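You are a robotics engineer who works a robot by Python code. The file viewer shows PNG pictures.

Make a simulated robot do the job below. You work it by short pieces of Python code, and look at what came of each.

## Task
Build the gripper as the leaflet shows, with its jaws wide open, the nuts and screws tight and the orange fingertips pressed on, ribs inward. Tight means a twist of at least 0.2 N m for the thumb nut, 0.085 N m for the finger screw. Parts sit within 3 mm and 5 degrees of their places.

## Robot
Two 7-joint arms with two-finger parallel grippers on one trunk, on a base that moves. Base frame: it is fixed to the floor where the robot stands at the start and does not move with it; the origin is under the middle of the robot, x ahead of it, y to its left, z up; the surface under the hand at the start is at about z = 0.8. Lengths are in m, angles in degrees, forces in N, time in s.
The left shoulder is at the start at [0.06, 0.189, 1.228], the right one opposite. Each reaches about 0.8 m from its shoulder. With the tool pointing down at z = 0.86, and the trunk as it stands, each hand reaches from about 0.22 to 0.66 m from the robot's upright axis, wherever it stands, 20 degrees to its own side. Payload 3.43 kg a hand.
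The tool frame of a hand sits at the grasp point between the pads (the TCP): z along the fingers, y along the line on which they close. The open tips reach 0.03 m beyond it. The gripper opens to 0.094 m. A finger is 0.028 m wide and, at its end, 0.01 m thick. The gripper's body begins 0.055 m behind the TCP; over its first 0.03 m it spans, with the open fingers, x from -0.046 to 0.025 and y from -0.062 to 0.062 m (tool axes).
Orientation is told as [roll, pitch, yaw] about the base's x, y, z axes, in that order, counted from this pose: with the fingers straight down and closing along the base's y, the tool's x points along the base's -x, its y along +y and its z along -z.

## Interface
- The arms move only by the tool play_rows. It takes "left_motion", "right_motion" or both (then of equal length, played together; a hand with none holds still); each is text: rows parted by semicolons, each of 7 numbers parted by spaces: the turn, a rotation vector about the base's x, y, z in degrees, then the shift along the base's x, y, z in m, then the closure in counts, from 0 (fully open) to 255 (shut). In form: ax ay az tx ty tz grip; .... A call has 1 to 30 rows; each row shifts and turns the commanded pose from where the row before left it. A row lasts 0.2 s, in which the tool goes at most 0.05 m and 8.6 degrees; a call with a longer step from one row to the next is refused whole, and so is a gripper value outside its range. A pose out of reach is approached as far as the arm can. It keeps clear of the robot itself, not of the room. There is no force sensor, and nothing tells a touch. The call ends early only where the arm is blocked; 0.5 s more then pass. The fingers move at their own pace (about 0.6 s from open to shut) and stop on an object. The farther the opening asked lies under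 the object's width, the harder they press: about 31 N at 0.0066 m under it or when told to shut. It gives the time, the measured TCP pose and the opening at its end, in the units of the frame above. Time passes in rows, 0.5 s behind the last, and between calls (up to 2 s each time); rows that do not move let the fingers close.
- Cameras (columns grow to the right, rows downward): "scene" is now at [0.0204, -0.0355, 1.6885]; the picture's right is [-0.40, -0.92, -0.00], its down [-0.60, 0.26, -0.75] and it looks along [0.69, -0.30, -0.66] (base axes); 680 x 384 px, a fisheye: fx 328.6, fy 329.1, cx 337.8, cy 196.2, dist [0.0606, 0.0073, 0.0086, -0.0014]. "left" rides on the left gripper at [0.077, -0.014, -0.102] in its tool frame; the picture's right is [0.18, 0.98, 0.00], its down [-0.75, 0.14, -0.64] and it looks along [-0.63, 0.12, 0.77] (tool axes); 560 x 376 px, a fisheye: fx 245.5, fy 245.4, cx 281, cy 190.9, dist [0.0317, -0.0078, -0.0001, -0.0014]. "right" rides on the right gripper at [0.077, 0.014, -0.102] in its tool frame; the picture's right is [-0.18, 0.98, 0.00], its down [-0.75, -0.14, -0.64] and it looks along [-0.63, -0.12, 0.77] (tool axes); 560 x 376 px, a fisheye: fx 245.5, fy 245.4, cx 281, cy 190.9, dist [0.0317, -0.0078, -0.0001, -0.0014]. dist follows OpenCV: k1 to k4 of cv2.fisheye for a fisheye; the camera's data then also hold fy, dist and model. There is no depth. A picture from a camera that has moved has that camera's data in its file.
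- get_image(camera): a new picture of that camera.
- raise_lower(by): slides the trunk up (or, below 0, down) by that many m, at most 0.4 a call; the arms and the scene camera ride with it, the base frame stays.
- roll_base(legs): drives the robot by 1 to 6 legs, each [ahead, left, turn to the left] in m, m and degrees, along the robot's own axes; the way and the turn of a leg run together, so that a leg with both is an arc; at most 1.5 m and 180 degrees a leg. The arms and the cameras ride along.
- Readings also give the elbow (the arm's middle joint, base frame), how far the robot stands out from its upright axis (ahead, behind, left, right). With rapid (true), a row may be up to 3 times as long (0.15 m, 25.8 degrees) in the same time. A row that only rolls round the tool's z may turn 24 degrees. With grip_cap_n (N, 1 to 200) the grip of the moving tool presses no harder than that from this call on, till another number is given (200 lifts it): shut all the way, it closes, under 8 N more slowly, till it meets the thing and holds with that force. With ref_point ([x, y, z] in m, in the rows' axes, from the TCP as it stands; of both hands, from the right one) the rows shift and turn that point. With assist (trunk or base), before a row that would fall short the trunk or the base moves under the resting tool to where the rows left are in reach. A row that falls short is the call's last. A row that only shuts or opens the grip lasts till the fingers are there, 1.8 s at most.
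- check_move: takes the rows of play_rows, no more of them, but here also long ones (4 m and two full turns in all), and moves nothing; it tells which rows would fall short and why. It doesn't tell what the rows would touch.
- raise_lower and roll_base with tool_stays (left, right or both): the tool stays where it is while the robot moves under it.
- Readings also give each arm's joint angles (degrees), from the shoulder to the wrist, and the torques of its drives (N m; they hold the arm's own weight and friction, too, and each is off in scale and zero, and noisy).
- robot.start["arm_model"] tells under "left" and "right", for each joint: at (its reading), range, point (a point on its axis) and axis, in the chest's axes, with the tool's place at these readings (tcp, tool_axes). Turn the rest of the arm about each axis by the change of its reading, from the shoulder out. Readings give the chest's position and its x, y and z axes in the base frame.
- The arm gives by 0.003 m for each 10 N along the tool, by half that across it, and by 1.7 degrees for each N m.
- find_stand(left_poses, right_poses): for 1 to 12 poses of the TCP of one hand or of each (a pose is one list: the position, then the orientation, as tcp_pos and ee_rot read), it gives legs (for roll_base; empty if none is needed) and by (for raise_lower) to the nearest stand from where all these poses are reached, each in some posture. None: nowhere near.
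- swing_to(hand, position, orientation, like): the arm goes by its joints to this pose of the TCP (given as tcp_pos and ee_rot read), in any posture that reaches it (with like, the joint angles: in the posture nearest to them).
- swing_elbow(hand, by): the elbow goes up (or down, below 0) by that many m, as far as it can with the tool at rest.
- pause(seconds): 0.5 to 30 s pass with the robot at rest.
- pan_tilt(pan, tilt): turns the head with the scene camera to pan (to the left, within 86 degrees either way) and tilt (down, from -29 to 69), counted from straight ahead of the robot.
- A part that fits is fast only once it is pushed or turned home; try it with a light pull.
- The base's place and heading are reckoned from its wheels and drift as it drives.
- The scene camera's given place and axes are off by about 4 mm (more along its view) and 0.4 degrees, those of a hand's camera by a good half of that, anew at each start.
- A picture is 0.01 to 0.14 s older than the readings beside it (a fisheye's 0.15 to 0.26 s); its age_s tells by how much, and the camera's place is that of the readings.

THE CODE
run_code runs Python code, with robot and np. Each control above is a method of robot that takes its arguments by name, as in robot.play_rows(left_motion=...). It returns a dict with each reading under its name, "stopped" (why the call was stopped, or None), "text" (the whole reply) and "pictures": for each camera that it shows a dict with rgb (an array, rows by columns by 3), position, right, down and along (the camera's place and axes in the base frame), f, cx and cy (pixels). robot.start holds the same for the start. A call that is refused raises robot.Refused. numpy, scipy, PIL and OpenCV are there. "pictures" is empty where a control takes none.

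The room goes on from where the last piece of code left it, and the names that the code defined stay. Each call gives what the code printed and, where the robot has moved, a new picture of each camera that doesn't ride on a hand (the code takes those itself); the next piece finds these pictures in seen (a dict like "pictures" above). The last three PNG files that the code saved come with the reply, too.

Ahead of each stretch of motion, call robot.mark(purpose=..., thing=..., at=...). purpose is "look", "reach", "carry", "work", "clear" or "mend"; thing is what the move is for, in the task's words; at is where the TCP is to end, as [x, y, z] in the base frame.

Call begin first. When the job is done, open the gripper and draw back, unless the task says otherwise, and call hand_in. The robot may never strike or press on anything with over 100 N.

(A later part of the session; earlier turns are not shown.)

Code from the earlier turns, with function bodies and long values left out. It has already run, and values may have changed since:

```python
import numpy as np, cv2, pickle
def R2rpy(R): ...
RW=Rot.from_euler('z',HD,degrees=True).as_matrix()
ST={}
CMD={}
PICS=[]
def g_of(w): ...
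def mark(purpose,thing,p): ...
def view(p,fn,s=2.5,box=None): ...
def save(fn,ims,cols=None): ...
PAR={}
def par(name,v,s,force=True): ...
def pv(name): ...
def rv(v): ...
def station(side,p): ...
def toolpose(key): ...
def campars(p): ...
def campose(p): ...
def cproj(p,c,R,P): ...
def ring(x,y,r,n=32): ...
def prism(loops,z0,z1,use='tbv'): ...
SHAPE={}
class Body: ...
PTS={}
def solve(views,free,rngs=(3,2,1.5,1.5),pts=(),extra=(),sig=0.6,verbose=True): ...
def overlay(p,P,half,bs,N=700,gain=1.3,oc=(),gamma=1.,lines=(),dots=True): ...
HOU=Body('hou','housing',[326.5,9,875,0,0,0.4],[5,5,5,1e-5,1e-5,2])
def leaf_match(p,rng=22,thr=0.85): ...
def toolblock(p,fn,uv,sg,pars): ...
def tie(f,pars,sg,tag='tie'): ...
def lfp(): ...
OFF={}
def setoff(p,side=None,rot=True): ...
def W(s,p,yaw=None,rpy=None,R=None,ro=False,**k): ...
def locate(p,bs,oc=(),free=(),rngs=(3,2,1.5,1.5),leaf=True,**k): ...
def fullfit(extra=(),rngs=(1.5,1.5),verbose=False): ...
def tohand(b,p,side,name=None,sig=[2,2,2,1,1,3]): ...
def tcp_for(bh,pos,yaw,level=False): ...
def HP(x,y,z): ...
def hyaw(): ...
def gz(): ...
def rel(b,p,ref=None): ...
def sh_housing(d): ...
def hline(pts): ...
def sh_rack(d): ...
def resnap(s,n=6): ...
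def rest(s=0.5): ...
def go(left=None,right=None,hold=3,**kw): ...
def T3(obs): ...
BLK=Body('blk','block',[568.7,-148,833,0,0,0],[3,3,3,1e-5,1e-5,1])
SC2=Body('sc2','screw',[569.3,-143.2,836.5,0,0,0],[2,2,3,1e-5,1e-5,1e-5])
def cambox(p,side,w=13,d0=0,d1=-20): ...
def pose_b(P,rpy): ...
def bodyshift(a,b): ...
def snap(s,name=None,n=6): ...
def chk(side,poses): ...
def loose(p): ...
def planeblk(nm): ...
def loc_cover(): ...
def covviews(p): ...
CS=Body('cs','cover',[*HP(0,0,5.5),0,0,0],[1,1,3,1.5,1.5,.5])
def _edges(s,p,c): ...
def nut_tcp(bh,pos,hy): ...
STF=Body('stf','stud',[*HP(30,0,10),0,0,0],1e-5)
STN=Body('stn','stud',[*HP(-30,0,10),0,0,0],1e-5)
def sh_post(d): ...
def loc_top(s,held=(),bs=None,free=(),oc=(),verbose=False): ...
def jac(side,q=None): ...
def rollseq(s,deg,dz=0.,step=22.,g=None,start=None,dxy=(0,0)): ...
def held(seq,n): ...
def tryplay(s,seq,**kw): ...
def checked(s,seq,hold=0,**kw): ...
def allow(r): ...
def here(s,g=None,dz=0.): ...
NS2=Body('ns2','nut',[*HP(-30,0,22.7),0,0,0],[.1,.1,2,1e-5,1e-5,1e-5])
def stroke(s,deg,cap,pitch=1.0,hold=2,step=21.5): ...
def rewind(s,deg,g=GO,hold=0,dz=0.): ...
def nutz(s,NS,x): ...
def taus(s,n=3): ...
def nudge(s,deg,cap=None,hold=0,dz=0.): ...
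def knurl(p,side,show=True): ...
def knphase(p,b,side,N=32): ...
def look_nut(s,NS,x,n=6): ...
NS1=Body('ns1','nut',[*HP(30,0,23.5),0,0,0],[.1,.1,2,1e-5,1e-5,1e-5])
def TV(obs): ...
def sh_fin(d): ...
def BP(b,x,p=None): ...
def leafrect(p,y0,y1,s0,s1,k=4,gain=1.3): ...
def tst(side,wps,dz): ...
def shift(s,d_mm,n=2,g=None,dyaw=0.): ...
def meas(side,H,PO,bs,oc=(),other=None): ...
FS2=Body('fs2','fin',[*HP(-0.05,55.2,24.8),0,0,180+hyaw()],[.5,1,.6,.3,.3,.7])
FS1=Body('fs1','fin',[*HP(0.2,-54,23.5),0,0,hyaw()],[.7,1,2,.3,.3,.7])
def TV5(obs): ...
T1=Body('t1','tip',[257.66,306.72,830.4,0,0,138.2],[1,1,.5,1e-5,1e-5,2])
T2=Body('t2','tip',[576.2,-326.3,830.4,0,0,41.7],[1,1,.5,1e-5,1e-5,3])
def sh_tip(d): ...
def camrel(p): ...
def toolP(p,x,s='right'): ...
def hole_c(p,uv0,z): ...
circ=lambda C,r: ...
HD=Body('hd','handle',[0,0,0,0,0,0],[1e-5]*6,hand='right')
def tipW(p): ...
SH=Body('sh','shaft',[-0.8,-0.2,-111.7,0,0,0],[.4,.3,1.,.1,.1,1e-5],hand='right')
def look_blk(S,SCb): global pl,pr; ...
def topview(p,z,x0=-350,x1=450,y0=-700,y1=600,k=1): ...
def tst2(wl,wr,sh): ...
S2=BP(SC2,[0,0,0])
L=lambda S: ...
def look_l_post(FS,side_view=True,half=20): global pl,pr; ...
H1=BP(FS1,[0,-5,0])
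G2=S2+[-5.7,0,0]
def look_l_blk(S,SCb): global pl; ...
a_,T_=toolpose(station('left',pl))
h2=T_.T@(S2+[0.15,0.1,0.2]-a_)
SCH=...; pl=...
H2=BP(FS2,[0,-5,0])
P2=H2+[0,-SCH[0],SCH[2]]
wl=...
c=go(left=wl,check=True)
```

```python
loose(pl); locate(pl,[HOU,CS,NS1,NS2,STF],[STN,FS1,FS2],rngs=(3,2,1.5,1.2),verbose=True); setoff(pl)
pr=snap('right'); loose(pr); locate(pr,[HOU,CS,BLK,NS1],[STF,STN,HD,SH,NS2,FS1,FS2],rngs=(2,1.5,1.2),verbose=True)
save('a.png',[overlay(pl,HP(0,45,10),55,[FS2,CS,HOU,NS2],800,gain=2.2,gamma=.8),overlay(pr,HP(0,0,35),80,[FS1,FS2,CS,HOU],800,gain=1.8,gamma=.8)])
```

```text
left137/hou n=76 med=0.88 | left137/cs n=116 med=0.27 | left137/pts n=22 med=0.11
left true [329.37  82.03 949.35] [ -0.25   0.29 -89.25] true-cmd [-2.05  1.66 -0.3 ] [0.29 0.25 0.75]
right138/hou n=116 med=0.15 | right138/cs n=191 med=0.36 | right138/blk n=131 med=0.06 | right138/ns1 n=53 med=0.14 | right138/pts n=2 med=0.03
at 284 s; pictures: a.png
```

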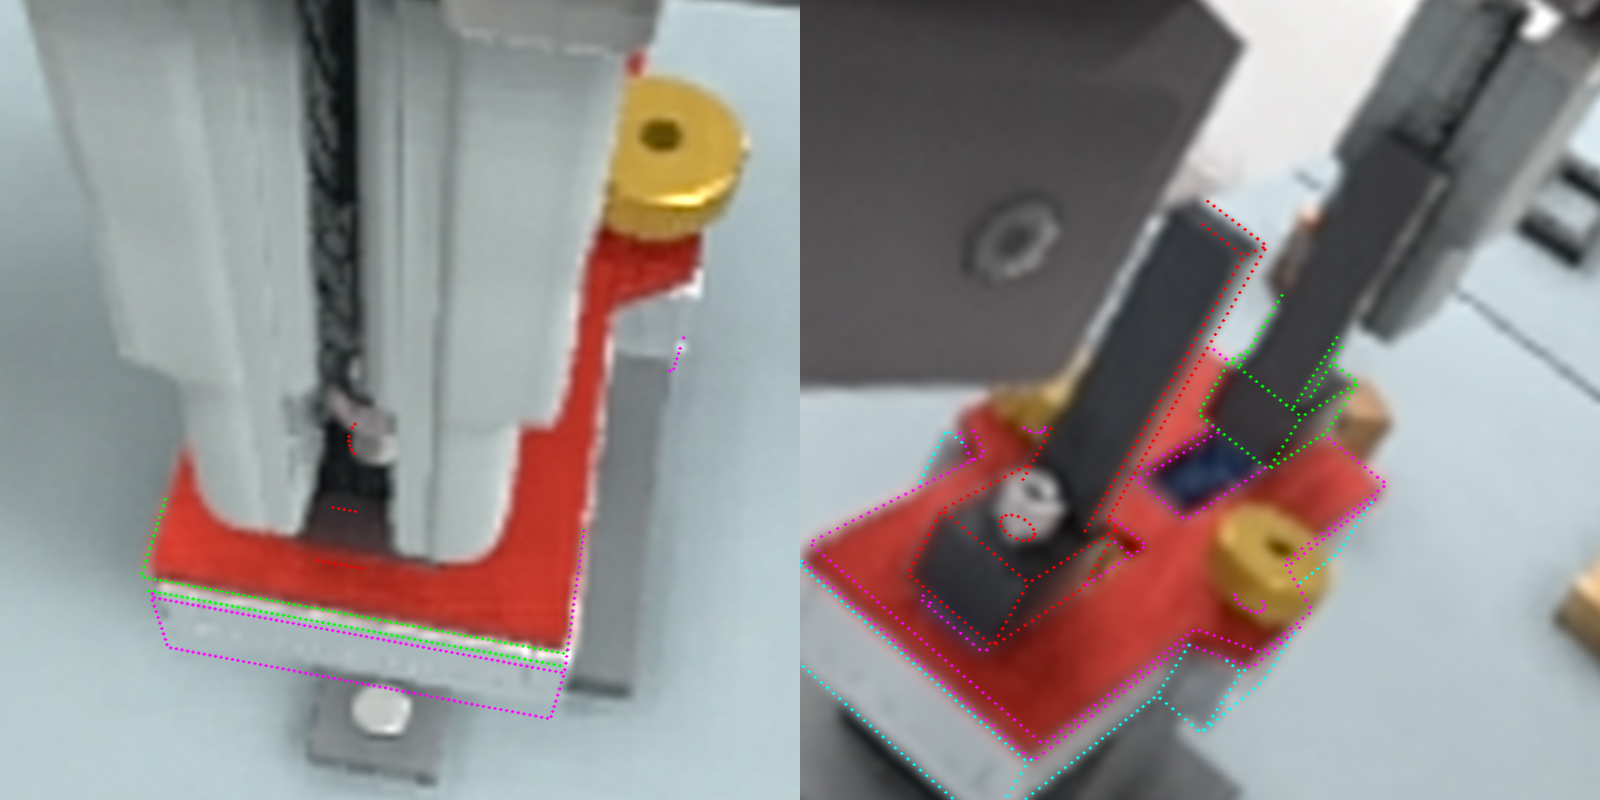

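```python
k=station('left',pl); print(pv(k),PAR[k]['m'])
pv(k)[1]+=1.7; pl['margin']=0.3
res=locate(pl,[HOU,CS,FS2,NS2],[STN,FS1,STF,NS1],rngs=(1.5,1.2,1.2),leaf=False); setoff(pl); print(pv(k))
save('a.png',[overlay(pl,HP(0,45,10),55,[FS2,CS,HOU,NS2,STF],800,gain=2.2,gamma=.8),overlay(pl,HP(0,75,10),25,[FS2,CS,HOU],800,gain=2.2,gamma=.8)])
def leafshift(p):
    leaf_match(p,rng=14); c,R=campose(p); A=[];b=[]
    for n in lfp():
        for x in PTS[n]:
            if x[0] is p:
                P=pv('P'+n); u0=cproj(p,c,R,P); J=np.array([(cproj(p,c,R,P+np.eye(3)[i]*0.1)-u0)/0.1 for i in range(3)]).T
                A.append(J[:,:2]); b.append(x[1]-u0)
    if len(A)<2: return None
    return len(A),np.round(np.linalg.lstsq(np.vstack(A),np.concatenate(b),rcond=None)[0],2)
print('now',leafshift(pl))
PN={p['name']:p for p in PICS}
for n in['left83','left96','left124','left126','left130','right87','right117','right138']:
    if n in PN: print(n,leafshift(PN[n]))
```

```text
[-0.5516 -0.473  -0.4256  0.0802  0.0461  0.457 ] [0. 0. 0. 0. 0. 0.]
left137/hou n=124 med=0.40 | left137/cs n=116 med=0.12 | left137/fs2 n=13 med=0.12
left true [329.27  84.12 950.31] [ -0.2    0.21 -89.66] true-cmd [-2.14  3.75  0.66] [0.21 0.2  0.34]
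[-0.6434  1.619   0.5338  0.0061 -0.0026  0.0528]
now (12, array([ 1.3 , -0.06]))
left83 (10, array([ 1.37, -0.93]))
left96 None
left124 (10, array([-0.24,  0.9 ]))
left126 (10, array([0.1 , 0.08]))
left130 (9, array([0.22, 0.09]))
right87 (2, array([0.8 , 2.22]))
right117 (4, array([-0.16,  0.64]))
right138 (4, array([0.16, 0.45]))
at 284 s; pictures: a.png
```

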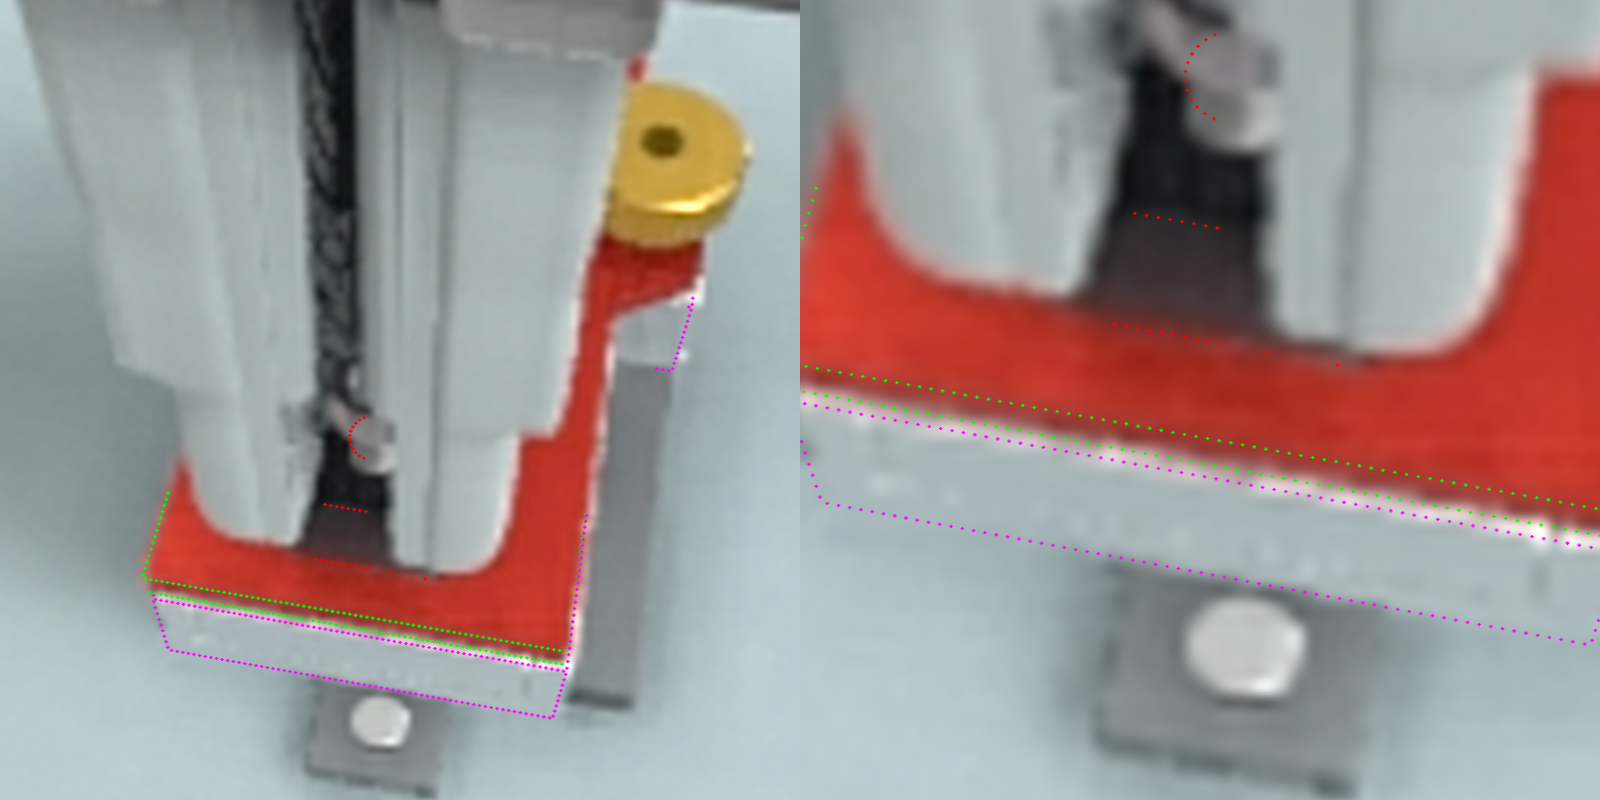

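```python
def seed(p,s=None):
    s=s or p['cam']; k=station(s,p); loose(p); a,T=toolpose(k)
    pv(k)[:3]+=p['cmd'][s]['p']*1000+OFF[s][0]-a
locate(pl,[HOU,CS,FS2,NS2],[STN,FS1,STF,NS1],rngs=(1.5,1.2),leaf=True); setoff(pl)
def look_l_post(FS,half=20):
    global pl
    pl=snap('left'); seed(pl); pl['margin']=0.3; locate(pl,[HOU,CS,FS1,FS2,NS1,NS2],[STF,STN],rngs=(1.5,1.5,1.2),verbose=True); setoff(pl)
    H=BP(FS,[0,-5,0]); print('tip-hole',np.round(toolP(pl,SCH,'left')-H,2),'tau',ST['left']['tau'])
    Ls=[circ(toolP(pl,SCH-[0,0,z],'left'),r_) for z,r_ in((0,2.8),(9.8,5),(15.8,5))]
    C=H+[0,0,-4]
    save('a.png',[overlay(pl,C,half+6,[FS,CS,HOU],800,gain=2.6,gamma=.8,lines=Ls+[circ(H,3.3)]),overlay(pl,C,half+6,[],800,gain=2.6,gamma=.8)])
e=H2-toolP(pl,SCH,'left'); print(e)
r=go(left=[shift('left',[e[0]*0.7,e[1]+0.1,(e[2]+1.5)/2],n=2),shift('left',[0,0,(e[2]+1.5)/2],n=1)],hold=3); look_l_post(FS2)
```

```text
left137/hou n=126 med=0.48 | left137/cs n=118 med=0.15 | left137/fs2 n=13 med=0.14 | left137/pts n=24 med=0.09
left true [329.41  83.69 949.19] [ -0.23   0.18 -89.65] true-cmd [-2.01  3.32 -0.46] [0.17 0.24 0.35]
[ 1.0702 -5.847  -6.3037]
left: p=[0.3302 0.0759 0.943 ] rpy=[ -0.1   0.2 -89.6] open=0.0085 | meas-cmd mm=[-1.99  1.31 -1.84] deg=[0.2 0.1 0.4]
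   q=[ -7.   44.2  30.2 120.5   0.6 -14.8 -83.6] tau=[ -0.38 -10.43  -5.9    0.77   0.01   0.07  -0.03] chest=[ 0.0369 -0.0877  1.2974] t=285.6
left139/hou n=135 med=0.44 | left139/cs n=131 med=0.21 | left139/fs2 n=34 med=0.34 | left139/ns2 n=8 med=0.92 | left139/pts n=18 med=0.13
left true [330.19  77.65 944.27] [ -0.21   0.16 -89.61] true-cmd [-1.97  3.02 -0.58] [0.16 0.21 0.39]
tip-hole [-0.26 -0.21  1.38] tau [ -0.38 -10.43  -5.9    0.77   0.01   0.07  -0.03]
at 286 s; pictures: scene, a.png
```

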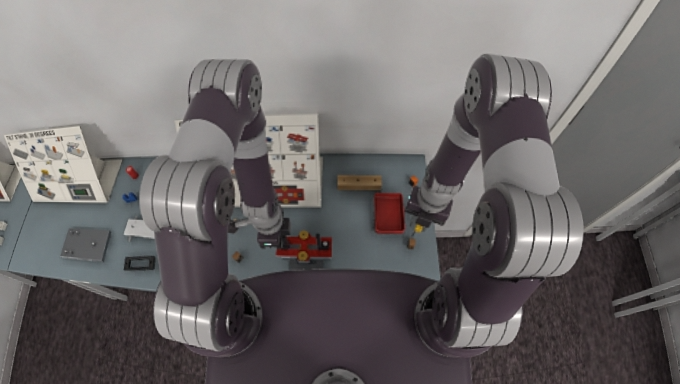

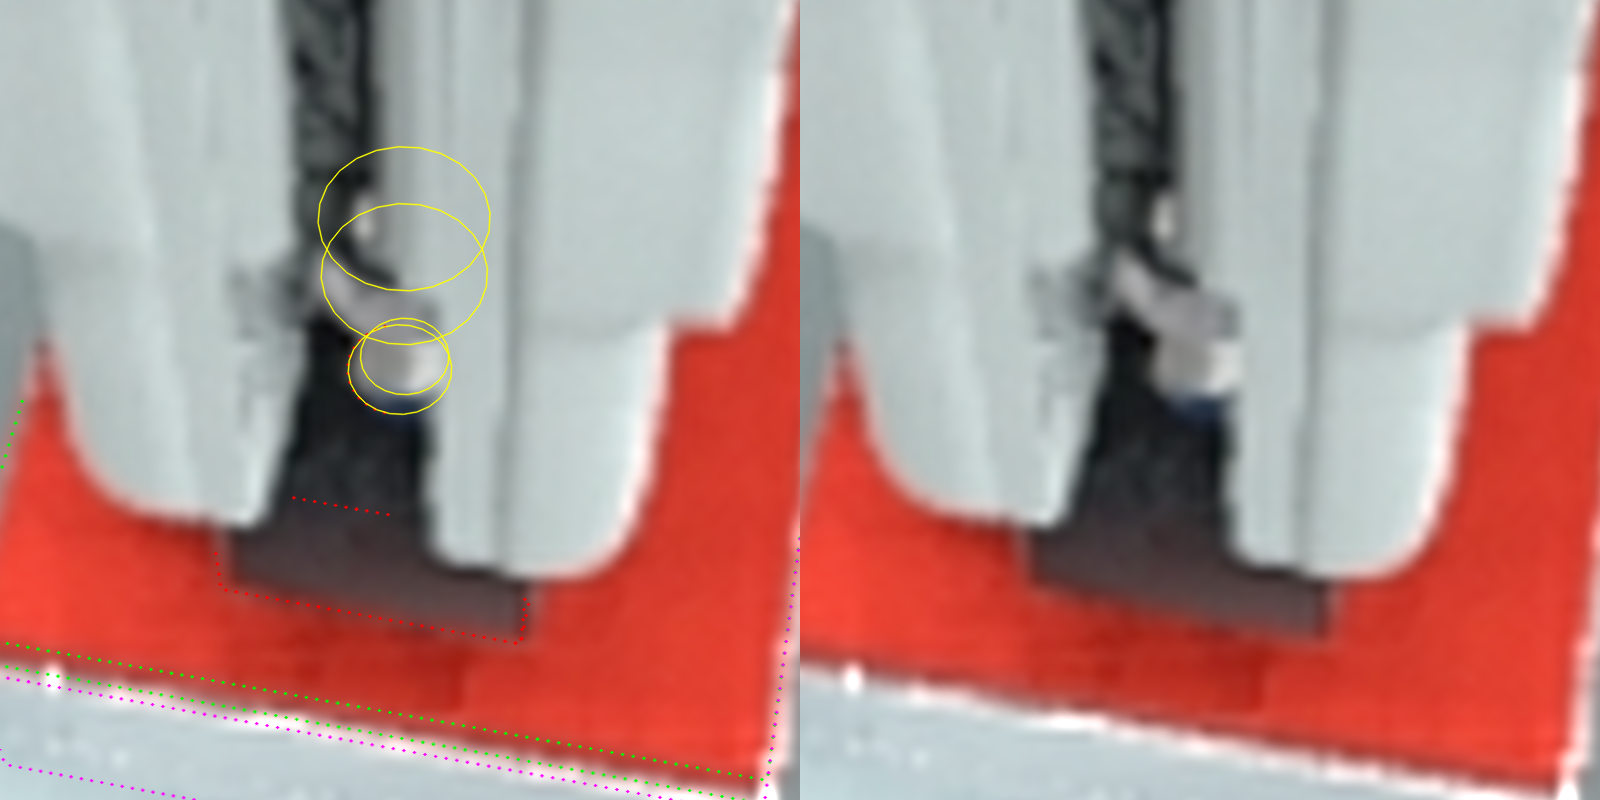

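```python
r=go(left=[shift('left',[0,0.1,-4.0],n=2)],hold=2); look_l_post(FS2)
```

```text
left: p=[0.3304 0.0762 0.9395] rpy=[ -0.2   0.2 -89.6] open=0.0085 | meas-cmd mm=[-1.8   1.45 -1.34] deg=[0.2 0.2 0.4]
   q=[ -6.8  45.   30.5 119.9   0.5 -15.2 -83.7] tau=[ -0.67 -11.1   -5.76   1.05   0.12   0.07  -0.06] chest=[ 0.037  -0.0876  1.2974] t=286.5
left140/hou n=131 med=0.34 | left140/cs n=135 med=0.23 | left140/fs2 n=28 med=0.26 | left140/ns2 n=8 med=0.17 | left140/pts n=18 med=0.06
left true [330.62  77.99 939.01] [ -0.18   0.15 -89.55] true-cmd [-1.54  3.26 -1.84] [0.15 0.18 0.45]
tip-hole [ 0.19  0.13 -3.88] tau [ -0.67 -11.1   -5.76   1.05   0.12   0.07  -0.06]
at 287 s; pictures: scene, a.png
```

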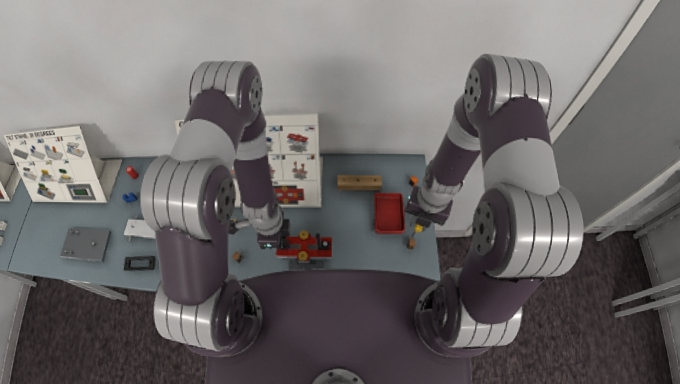

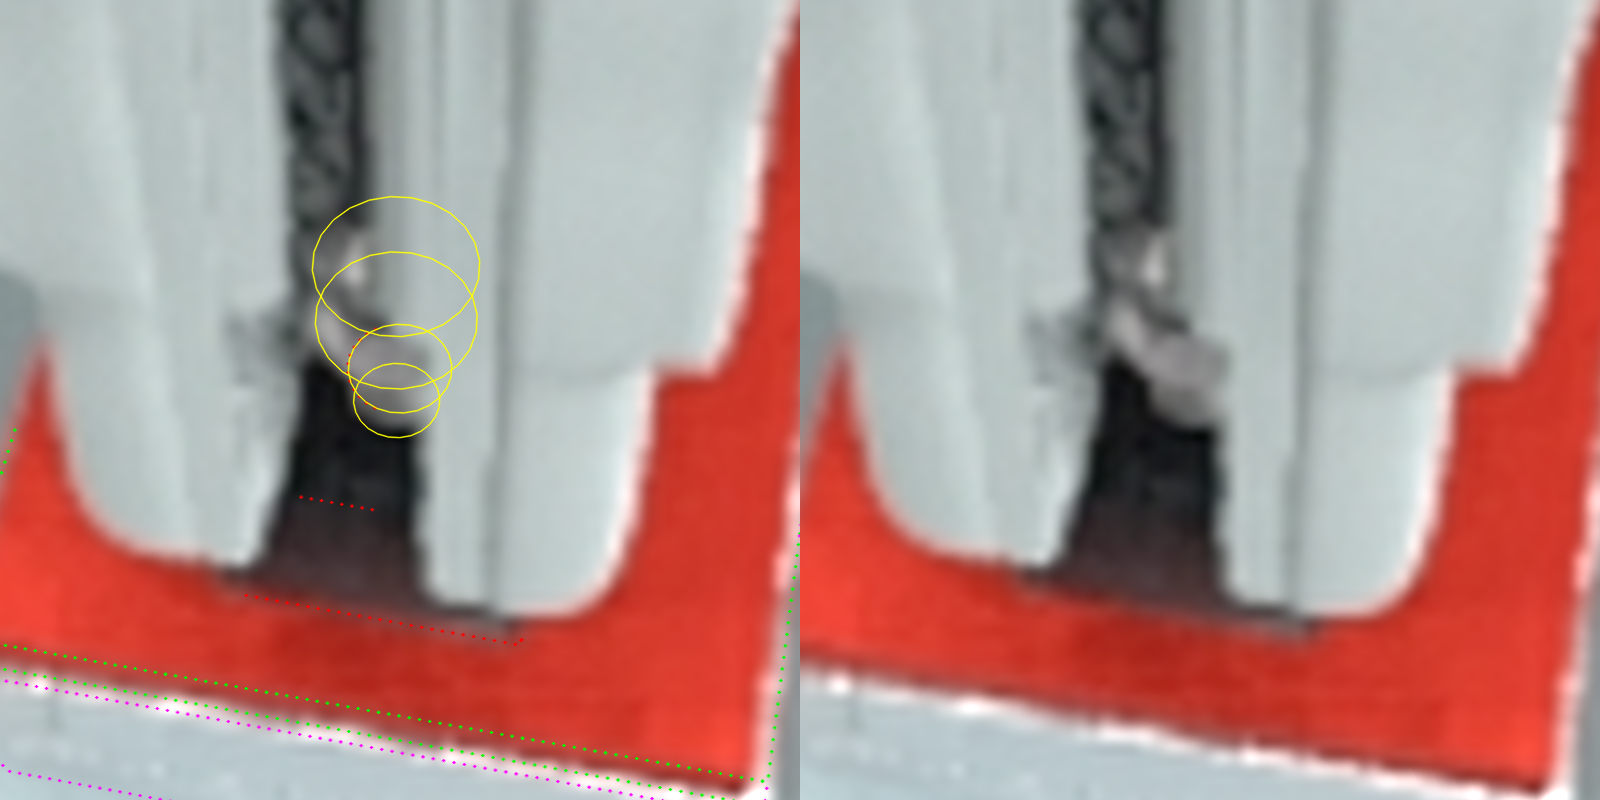

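```python
r=go(left=[shift('left',[-0.1,0,-3.6],n=2)],hold=1)
def tcp_key(tip,yaw):
    v=pv('Bsh')[:3]; return np.array(tip,float)-rv([0,0,yaw])@v
SH=Body('sh','shaft',[-0.8,-0.3,-111.7,0,0,0],[.4,.3,.7,.1,.1,1e-5],hand='right')
YS=200.
K1=tcp_key(H1+[0,0,8.8+9],YS)
wl=[dict(g=g_of(0.020),n=1),dict(d=[0,0.002,0.012],n=1),dict(d=[-0.002,0.02,0.010],n=1),W('left',(305,160,945),-62,n=4,g=g_of(0.034)),W('left',(250,230,900),-10,n=7)]
wr=[dict(n=3),W('right',(350,-200,1030),172,n=4),W('right',K1+[3,-30,8],196,n=5),W('right',K1,YS,n=3)]
c=go(left=wl,right=wr,check=True)
if 'every row' in c['text']:
    mark('reach','finger screw',K1/1000)
    r=go(left=wl,right=wr,hold=3)
    pr=snap('right'); pl=snap('left'); seed(pr); seed(pl)
    locate(pr,[HOU,CS,FS1,FS2,NS1,NS2],[STF,STN,HD,SH],rngs=(3,2,1.5,1.2)); setoff(pr)
    locate(pl,[HOU,CS,T1,FS2,BLK,NS2],[STF,STN,FS1,NS1],rngs=(3,2,1.5,1.2)); setoff(pl)
    view(pr,'b.png'); view(pl,'c.png')
    Ls=[circ(H1+[0,0,z],5) for z in(8.8,)]; L2=[circ(H2+[0,0,z],5) for z in(8.8,)]
    save('a.png',[overlay(pr,H1+[0,0,10],18,[SH,FS1],500,gain=1.8,oc=[HD],lines=Ls),overlay(pl,H1+[0,0,15],25,[SH,FS1],500,gain=1.8,lines=Ls),overlay(pl,H2+[0,0,6],18,[FS2],500,gain=1.8,lines=L2),overlay(pr,H1+[0,0,10],18,[],500,gain=1.8),overlay(pl,H1+[0,0,15],25,[],500,gain=1.8),overlay(pl,H2+[0,0,6],18,[],500,gain=1.8)],3)
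```

```text
left: p=[0.3309 0.0749 0.935 ] rpy=[ -0.1   0.2 -89.6] open=0.0085 | meas-cmd mm=[-1.21  0.15 -2.24] deg=[0.2 0.1 0.4]
   q=[ -7.   45.8  30.6 119.2   0.5 -15.3 -83.5] tau=[ -0.37 -10.76  -5.84   0.89   0.15   0.07  -0.05] chest=[ 0.0369 -0.0877  1.2974] t=287.4
every row is in reach
left: p=[0.2503 0.2276 0.9014] rpy=[-0.2  0.2 -9.5] open=0.0341 | meas-cmd mm=[-1.23  0.86 -0.44] deg=[-0.16  0.23  0.5 ]
   q=[ 38.4  49.5  37.8 117.6  -0.2 -24.6 -48.1] tau=[ 0.07 -9.98 -4.83  1.52 -0.02  0.14 -0.06] chest=[ 0.0384 -0.085   1.2911] t=292.2
right: p=[ 0.3296 -0.0466  1.029 ] rpy=[  -0.5   -0.5 -160.2] open=0.0198 | meas-cmd mm=[-0.79  3.82 -2.14] deg=[ 0.3   0.64 -0.2 ]
   q=[ -43.7   21.2   40.6  101.5    2.5   16.9 -158.2] tau=[ -0.36 -10.07  -7.13  -2.54  -0.05  -0.01   0.17] chest=[ 0.0384 -0.085   1.2911] t=292.2
right141/hou n=104 med=0.18 | right141/cs n=405 med=0.23 | right141/fs1 n=103 med=0.50 | right141/fs2 n=172 med=0.33 | right141/ns1 n=80 med=0.25 | right141/ns2 n=50 med=0.21
right true [ 330.17  -45.   1029.52] [  -0.52   -0.43 -160.02] true-cmd [-0.24  5.44 -1.62] [ 0.34  0.59 -0.02]
left142/hou n=203 med=0.40 | left142/cs n=287 med=0.32 | left142/t1 n=106 med=0.40 | left142/fs2 n=236 med=0.30 | left142/blk n=34 med=0.14 | left142/ns2 n=65 med=0.17
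left true [249.08 228.67 902.21] [-0.21  0.2  -9.5 ] true-cmd [-2.46  1.93  0.37] [-0.17  0.23  0.5 ]
at 292 s; pictures: scene, b.png, c.png, a.png
```

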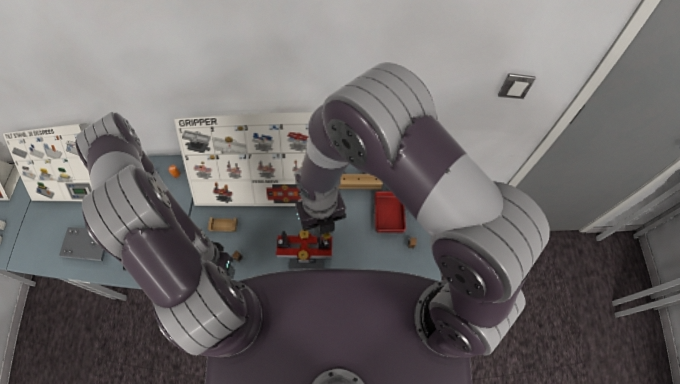

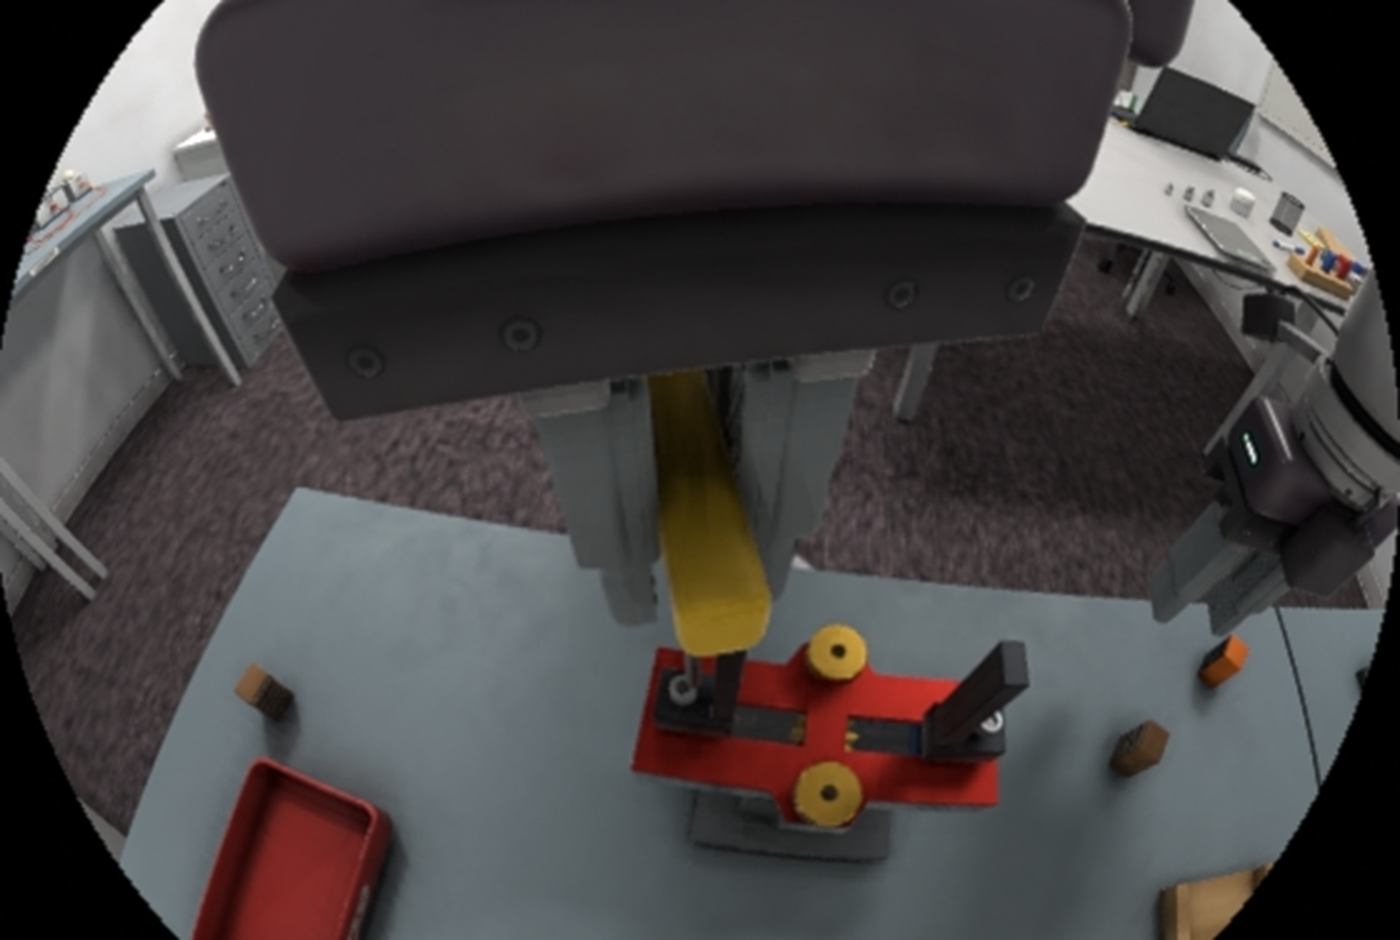

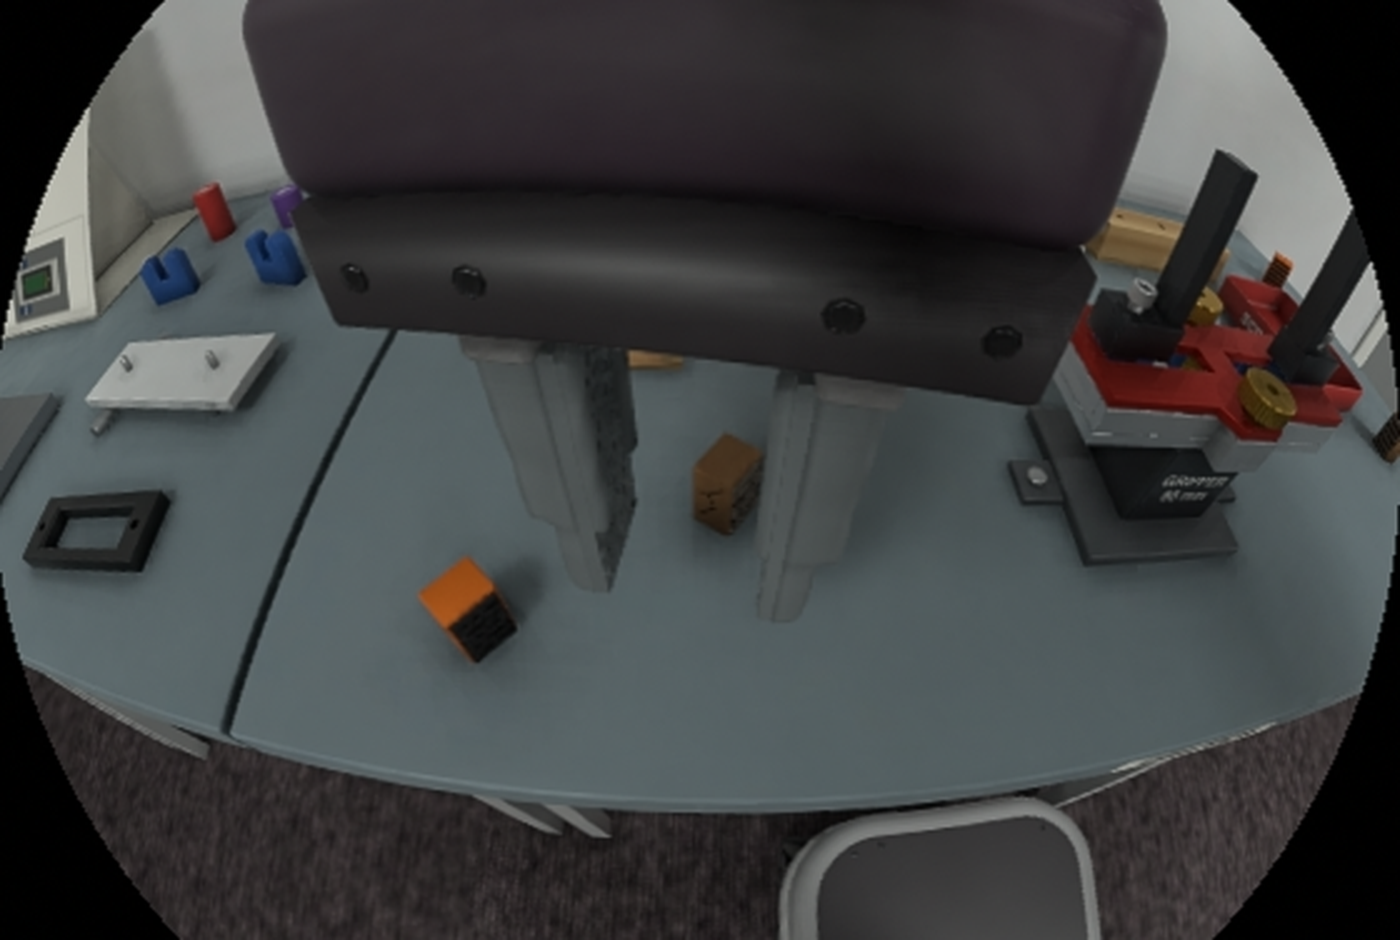

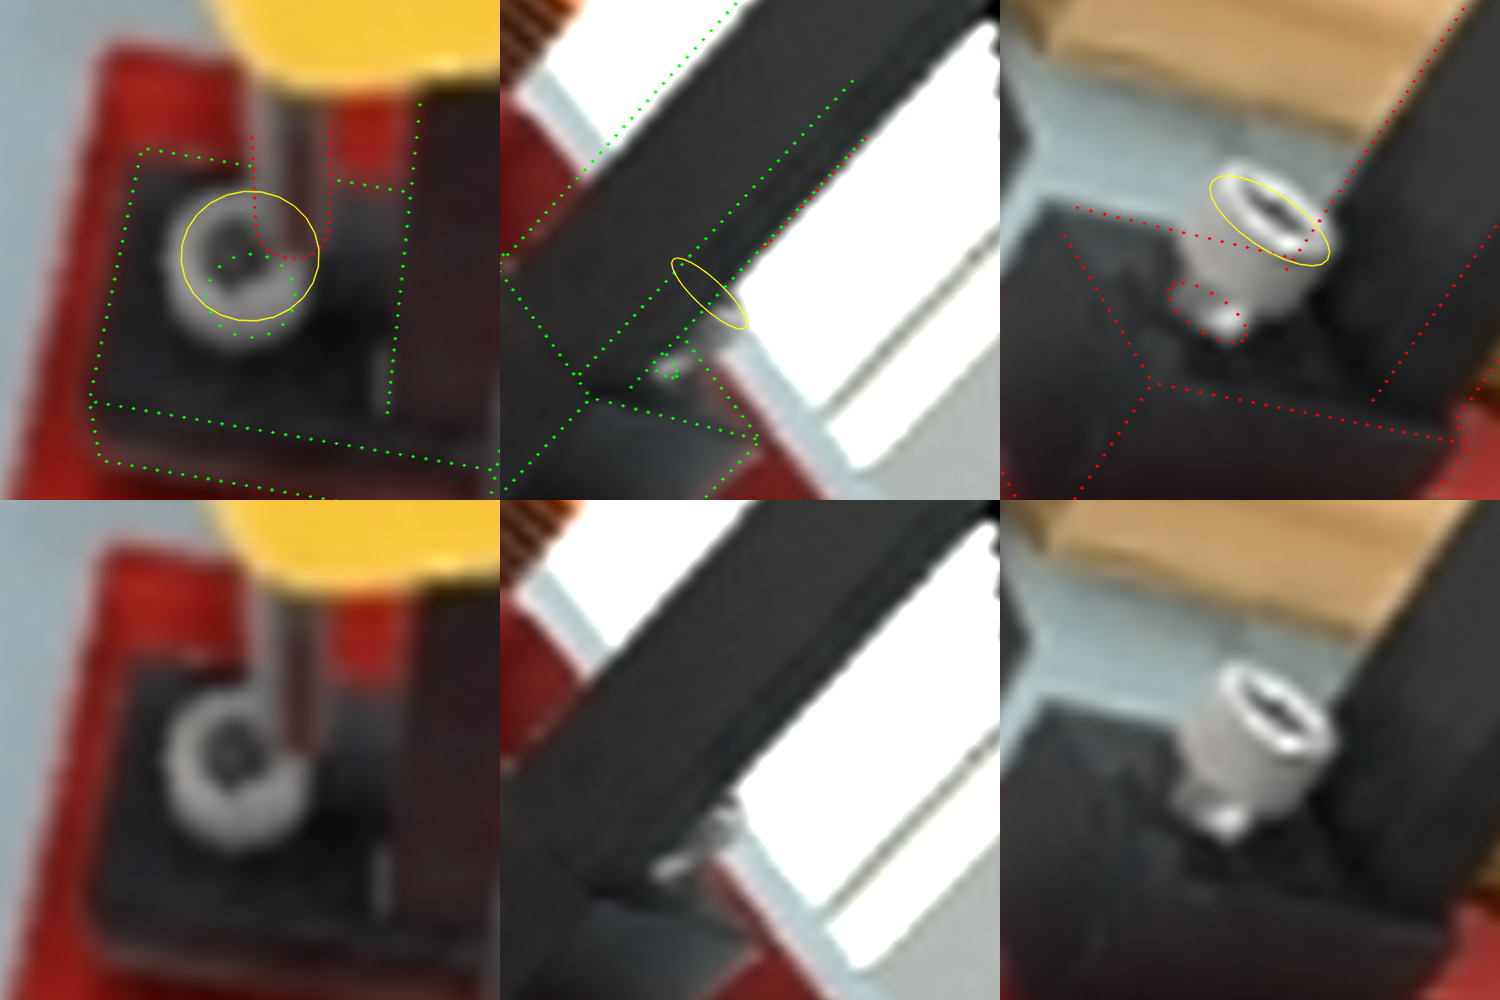

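```python
SHAPE['scr2']=lambda d:[prism([ring(0,0,d[0],24),ring(0,0,d[1],12)[::-1]],-d[2],0,['tbv','t'])]; par('Dscr2',[5.0,2.9,6.],[.15,.2,.2],True)
SA=Body('sa','scr2',[*(H1+[0.2,-0.9,9.6]),0,0,0],[.8,.8,.5,1.5,1.5,1e-5]); SB=Body('sb','scr2',[*(H2+[0,0,9.7]),0,0,0],[.8,.8,.7,1.5,1.5,1e-5])
for n in('Bfs1','Bfs2'): PAR[n]['m'][:]=pv(n); PAR[n]['s'][:]=[.4,.7,.15,.3,.3,.5]
PN={p['name']:p for p in PICS}
res=solve([(pr,[SA,SB,FS1,FS2,CS,HOU,NS1,NS2],[HD,SH]),(pl,[SB,FS2,FS1,CS,HOU,NS2,T1,BLK],[SH,SA,NS1,STF,STN]),(PN['right138'],[SA,FS1],[])],['Bsa','Bsb','Bfs1','Bfs2','Dscr2',campars(pr)[1],campars(pl)[1]],rngs=(1.5,1.2,1.0))
setoff(pr)
for b in(SA,SB,FS1,FS2): print(b.name,np.round(rel(b,pr),2),np.round(PAR['B'+b.name]['sd'],2))
print(pv('Dscr2'),'tip-screw',tipW(pr)-BP(SA,[0,0,0]))
save('a.png',[overlay(pr,H1+[0,0,10],14,[SH,SA,FS1],500,gain=1.8,oc=[HD]),overlay(pr,H2+[0,0,8],14,[FS2,SB],500,gain=1.8),overlay(pl,H2+[0,0,6],14,[FS2,SB],500,gain=1.8)])
# which shift does a fast roll row accept?  (second row is invalid, so nothing moves)
ax=RW@CMD['right']['R'][:,2]*23
for sft in(0.0003,0.0006,0.001,0.002):
    try: robot.play_rows(right_motion=f'{ax[0]} {ax[1]} {ax[2]} {sft} 0 0 255; 60 0 0 0 0 0 255')
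    except robot.Refused as e: print(sft,str(e)[:150])
```

```text
right141/sa n=38 med=0.13 | right141/sb n=27 med=0.18 | right141/fs1 n=95 med=0.20 | right141/fs2 n=176 med=0.23 | right141/cs n=402 med=0.21 | right141/hou n=102 med=0.17 | right141/ns1 n=78 med=0.19 | right141/ns2 n=49 med=0.17 | left142/sb n=56 med=0.20 | left142/fs2 n=223 med=0.18 | left142/fs1 n=123 med=0.18 | left142/cs n=290 med=0.29 | left142/hou n=204 med=0.40 | left142/ns2 n=65 med=0.20 | left142/t1 n=106 med=0.38 | left142/blk n=33 med=0.17 | right138/sa n=52 med=0.28 | right138/fs1 n=111 med=0.34
right true [ 330.46  -45.04 1029.99] [  -0.55   -0.51 -160.14] true-cmd [ 0.05  5.4  -1.15] [ 0.34  0.67 -0.14]
sa [ -0.14 -60.    34.43   0.03   0.13   0.04] [0.25 0.2  0.38 1.44 1.46 0.  ]
sb [ 0.78 60.27 34.44  0.04 -0.3   0.04] [0.24 0.27 0.24 1.42 1.41 0.  ]
fs1 [ -0.45 -54.91  24.78  -0.02  -0.05  -0.1 ] [0.12 0.14 0.12 0.19 0.22 0.38]
fs2 [  0.93  55.36  24.94  -0.1   -0.   179.68] [0.13 0.15 0.1  0.14 0.16 0.38]
[4.9401 2.8712 5.9588] tip-screw [0.0437 3.9905 8.0803]
0.0003 row 2 steps farther than a row can; nothing moved
0.0006 row 2 steps farther than a row can; nothing moved
0.001 row 2 steps farther than a row can; nothing moved
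0.002 row 2 steps farther than a row can; nothing moved
at 292 s; pictures: scene, a.png
```

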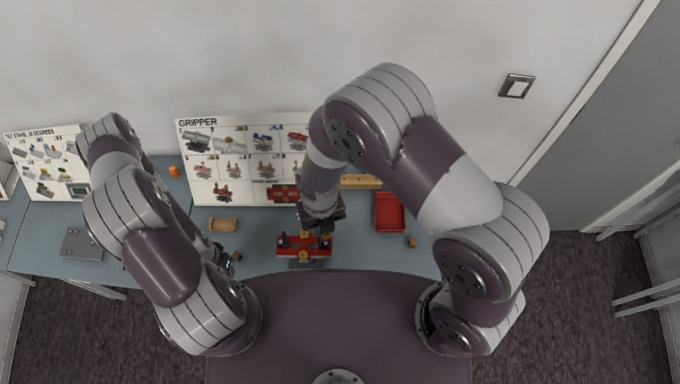

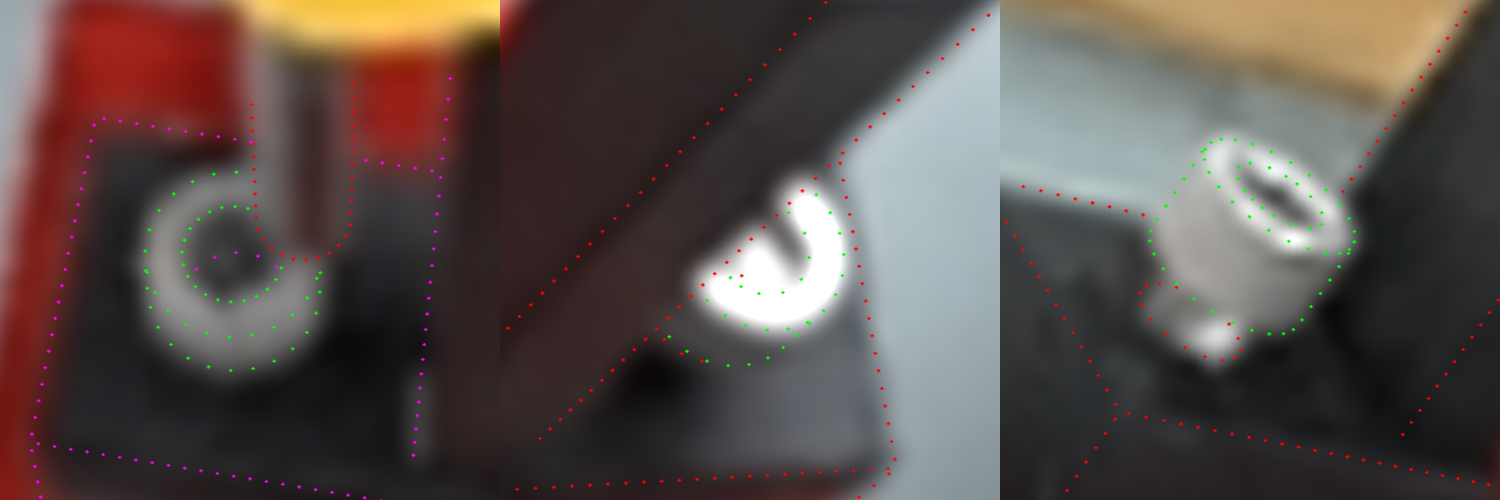

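```python
A=[];b=[]
for i in list(range(46,66)):
    p=PN[f'right{i}']; C=p['cmd']['right']; k=station('right',p)
    if 'sd' not in PAR[k]: continue
    tip=SH.pose(p)[0]; d=tip-(C['p']*1000+C['R'][:,2]*111.7); y=R2rpy(C['R'])[2]; c_,s_=np.cos(np.radians(y)),np.sin(np.radians(y))
    print(i,round(y),np.round(d,2),np.round(R2rpy(C['R']),2)[:2],round(p['st']['right']['o'],4))
    A+=[[1,0,c_,-s_],[0,1,s_,c_]]; b+=list(d[:2])
x,res_,*_=np.linalg.lstsq(np.array(A),np.array(b),rcond=None); print(x,np.std(np.array(A)@x-b))
print(R2rpy(CMD['right']['R']))
```

```text
46 -155 [-0.13  3.72  1.27] [0. 0.] 0.0236
47 -155 [-0.52  3.33  1.  ] [0. 0.] 0.0236
48 -155 [-0.6   3.56  2.7 ] [0. 0.] 0.0236
49 45 [-0.26  2.41  2.63] [0. 0.] 0.0236
50 -120 [-0.93  3.46  2.27] [0. 0.] 0.0236
51 -150 [-1.04  3.28  1.62] [0. 0.] 0.0312
52 140 [0.83 3.16 1.74] [0. 0.] 0.0241
53 140 [0.47 3.23 1.34] [0. 0.] 0.0239
54 150 [1.27 2.52 0.44] [0. 0.] 0.0242
55 138 [1.27 2.22 0.34] [0. 0.] 0.0242
56 129 [1.68 1.48 0.43] [0. 0.] 0.0234
57 -109 [-0.44  4.02 -0.13] [0. 0.] 0.0311
58 -109 [-0.57  3.35 -0.74] [0. 0.] 0.0232
59 -126 [-0.81  3.43 -0.68] [0. 0.] 0.0231
60 -146 [-0.2   4.01 -0.82] [0. 0.] 0.0232
61 175 [-0.51  5.53 -0.97] [0. 0.] 0.0237
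62 167 [ 0.96  4.71 -0.74] [0. 0.] 0.0238
63 160 [ 0.55  4.32 -0.56] [0. 0.] 0.0233
64 152 [ 0.99  4.21 -0.57] [0. 0.] 0.0237
65 145 [ 0.89  4.28 -0.54] [0. 0.] 0.0239
[-0.132   2.7703 -0.4236 -1.0631] 0.634838213082986
[   0.    0. -160.]
at 292 s; pictures: none, as the robot has not moved
```

```python
EK=np.array([-0.25,-0.9,0]); KY=200.
def look_key(S,FS,fitS=True,side=False,z_sig=0.5,seedz=None):
    global pr,pl
    pr=snap('right'); seed(pr); pr['margin']=0.5
    locate(pr,[HOU,CS,NS1,NS2],[STF,STN,HD,SH,FS1,FS2,SA,SB],rngs=(2,1.5,1.2),verbose=False)
    for b in(FS1,FS2): n='B'+b.name; PAR[n]['m'][:]=pv(n); PAR[n]['s'][:]=[.3,.6,.05,.2,.2,.5]
    vs=[(pr,[FS1,FS2,HOU,CS,NS1,NS2]+([S] if fitS else []),[HD,SH,SA,SB])]
    n='B'+S.name
    if seedz is not None: pv(n)[2]=seedz
    PAR[n]['m'][:]=pv(n); PAR[n]['s'][:]=[.4,.5,z_sig,.7,.7,1e-5]; free=['Bfs1','Bfs2',campars(pr)[1]]+([n] if fitS else [])
    if side:
        pl=snap('left'); seed(pl); locate(pl,[HOU,CS,T1,BLK,NS2],[STF,STN,FS1,FS2,NS1],rngs=(2,1.5,1.2),verbose=False)
        vs.append((pl,[FS2,FS1]+([S] if fitS and S is SB else []),[SH,NS1,NS2,SA,SB,HOU,CS]))
    solve(vs,free,rngs=(1.5,1.2,1.0),verbose=False); setoff(pr)
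    C=BP(S,[0,0,0]); t=tipW(pr)
    print(' yaw',KY,'tip-screw',np.round(t-C,2),'screw',np.round(rel(S,pr)[:3],2),'tip over foot',np.round(t[2]-BP(FS,[0,0,0])[2],2),'fingers',np.round(rel(FS1,pr)[[0,1,5]],2),np.round(rel(FS2,pr)[[0,1,5]],2),'\n tau',ST['right']['tau'])
    ims=[overlay(pr,C,14,[SH,S,FS],500,gain=1.8,oc=[HD]),overlay(pr,C,14,[],500,gain=1.8)]
    if side: ims+=[overlay(pl,C,16,[SH,S,FS],500,gain=1.8),overlay(pl,C,16,[],500,gain=1.8)]
    save('a.png',ims,2 if side else None); return t-C
e=BP(SA,[0,0,0])-tipW(pr)
r=go(right=[shift('right',[e[0],e[1],-3],n=1),shift('right',[0,0,e[2]+4.5],n=1)],hold=3)
d=look_key(SA,FS1,z_sig=0.1)
```

```text
right: p=[ 0.331 -0.051  1.022] rpy=[  -0.5   -0.5 -160.2] open=0.0198 | meas-cmd mm=[ 0.63  3.48 -2.56] deg=[ 0.3   0.64 -0.2 ]
   q=[ -43.2   21.9   41.3  101.3    2.6   15.7 -158.8] tau=[-0.19 -9.57 -7.35 -2.74  0.02  0.13  0.11] chest=[ 0.0381 -0.0849  1.2911] t=293.2
right true [ 330.    -49.41 1023.4 ] [  -0.51   -0.47 -160.12] true-cmd [-0.36  5.03 -1.16] [ 0.32  0.62 -0.12]
 yaw 200.0 tip-screw [-0.32 -0.47  1.48] screw [ -0.14 -59.94  34.43] tip over foot 11.13 fingers [ -0.42 -54.91  -0.06] [  0.98  55.32 179.76] 
 tau [-0.19 -9.57 -7.35 -2.74  0.02  0.13  0.11]
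at 293 s; pictures: scene, a.png
```

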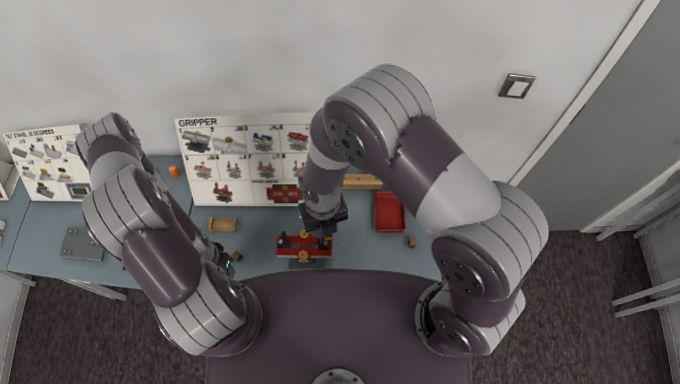

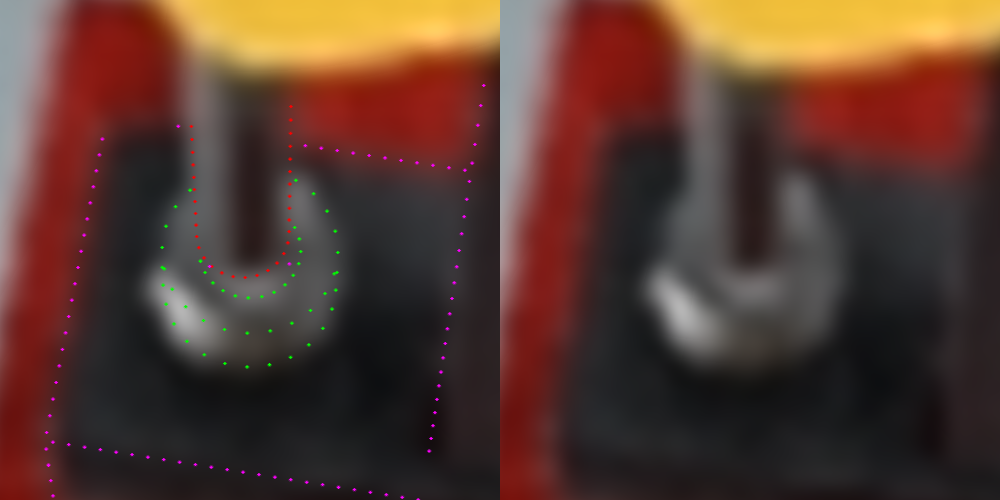

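```python
mark('work','finger screw',(BP(SA,[0,0,0])+[0,0,105])/1000)
r=go(right=[shift('right',[0.25,0.35,-1.0],n=1),shift('right',[0,0,-4.3],n=2)],hold=3)
d=look_key(SA,FS1,z_sig=0.2)
```

```text
right: p=[ 0.3309 -0.0511  1.0175] rpy=[  -0.5   -0.6 -160.2] open=0.0198 | meas-cmd mm=[ 0.26  2.97 -1.76] deg=[ 0.27  0.73 -0.2 ]
   q=[ -43.2   22.7   41.5  100.8    2.7   15.3 -158.8] tau=[ 0.05 -9.19 -6.61 -2.48 -0.01 -0.12  0.1 ] chest=[ 0.0383 -0.0848  1.2911] t=294.5
right true [ 330.39  -49.11 1018.83] [  -0.52   -0.58 -160.15] true-cmd [-0.23  4.98 -0.43] [ 0.29  0.72 -0.16]
 yaw 200.0 tip-screw [ 0.01 -0.01 -3.1 ] screw [ -0.29 -60.16  34.45] tip over foot 6.57 fingers [ -0.38 -55.03  -0.09] [  1.04  55.36 179.88] 
 tau [ 0.05 -9.19 -6.61 -2.48 -0.01 -0.12  0.1 ]
at 295 s; pictures: scene, a.png
```

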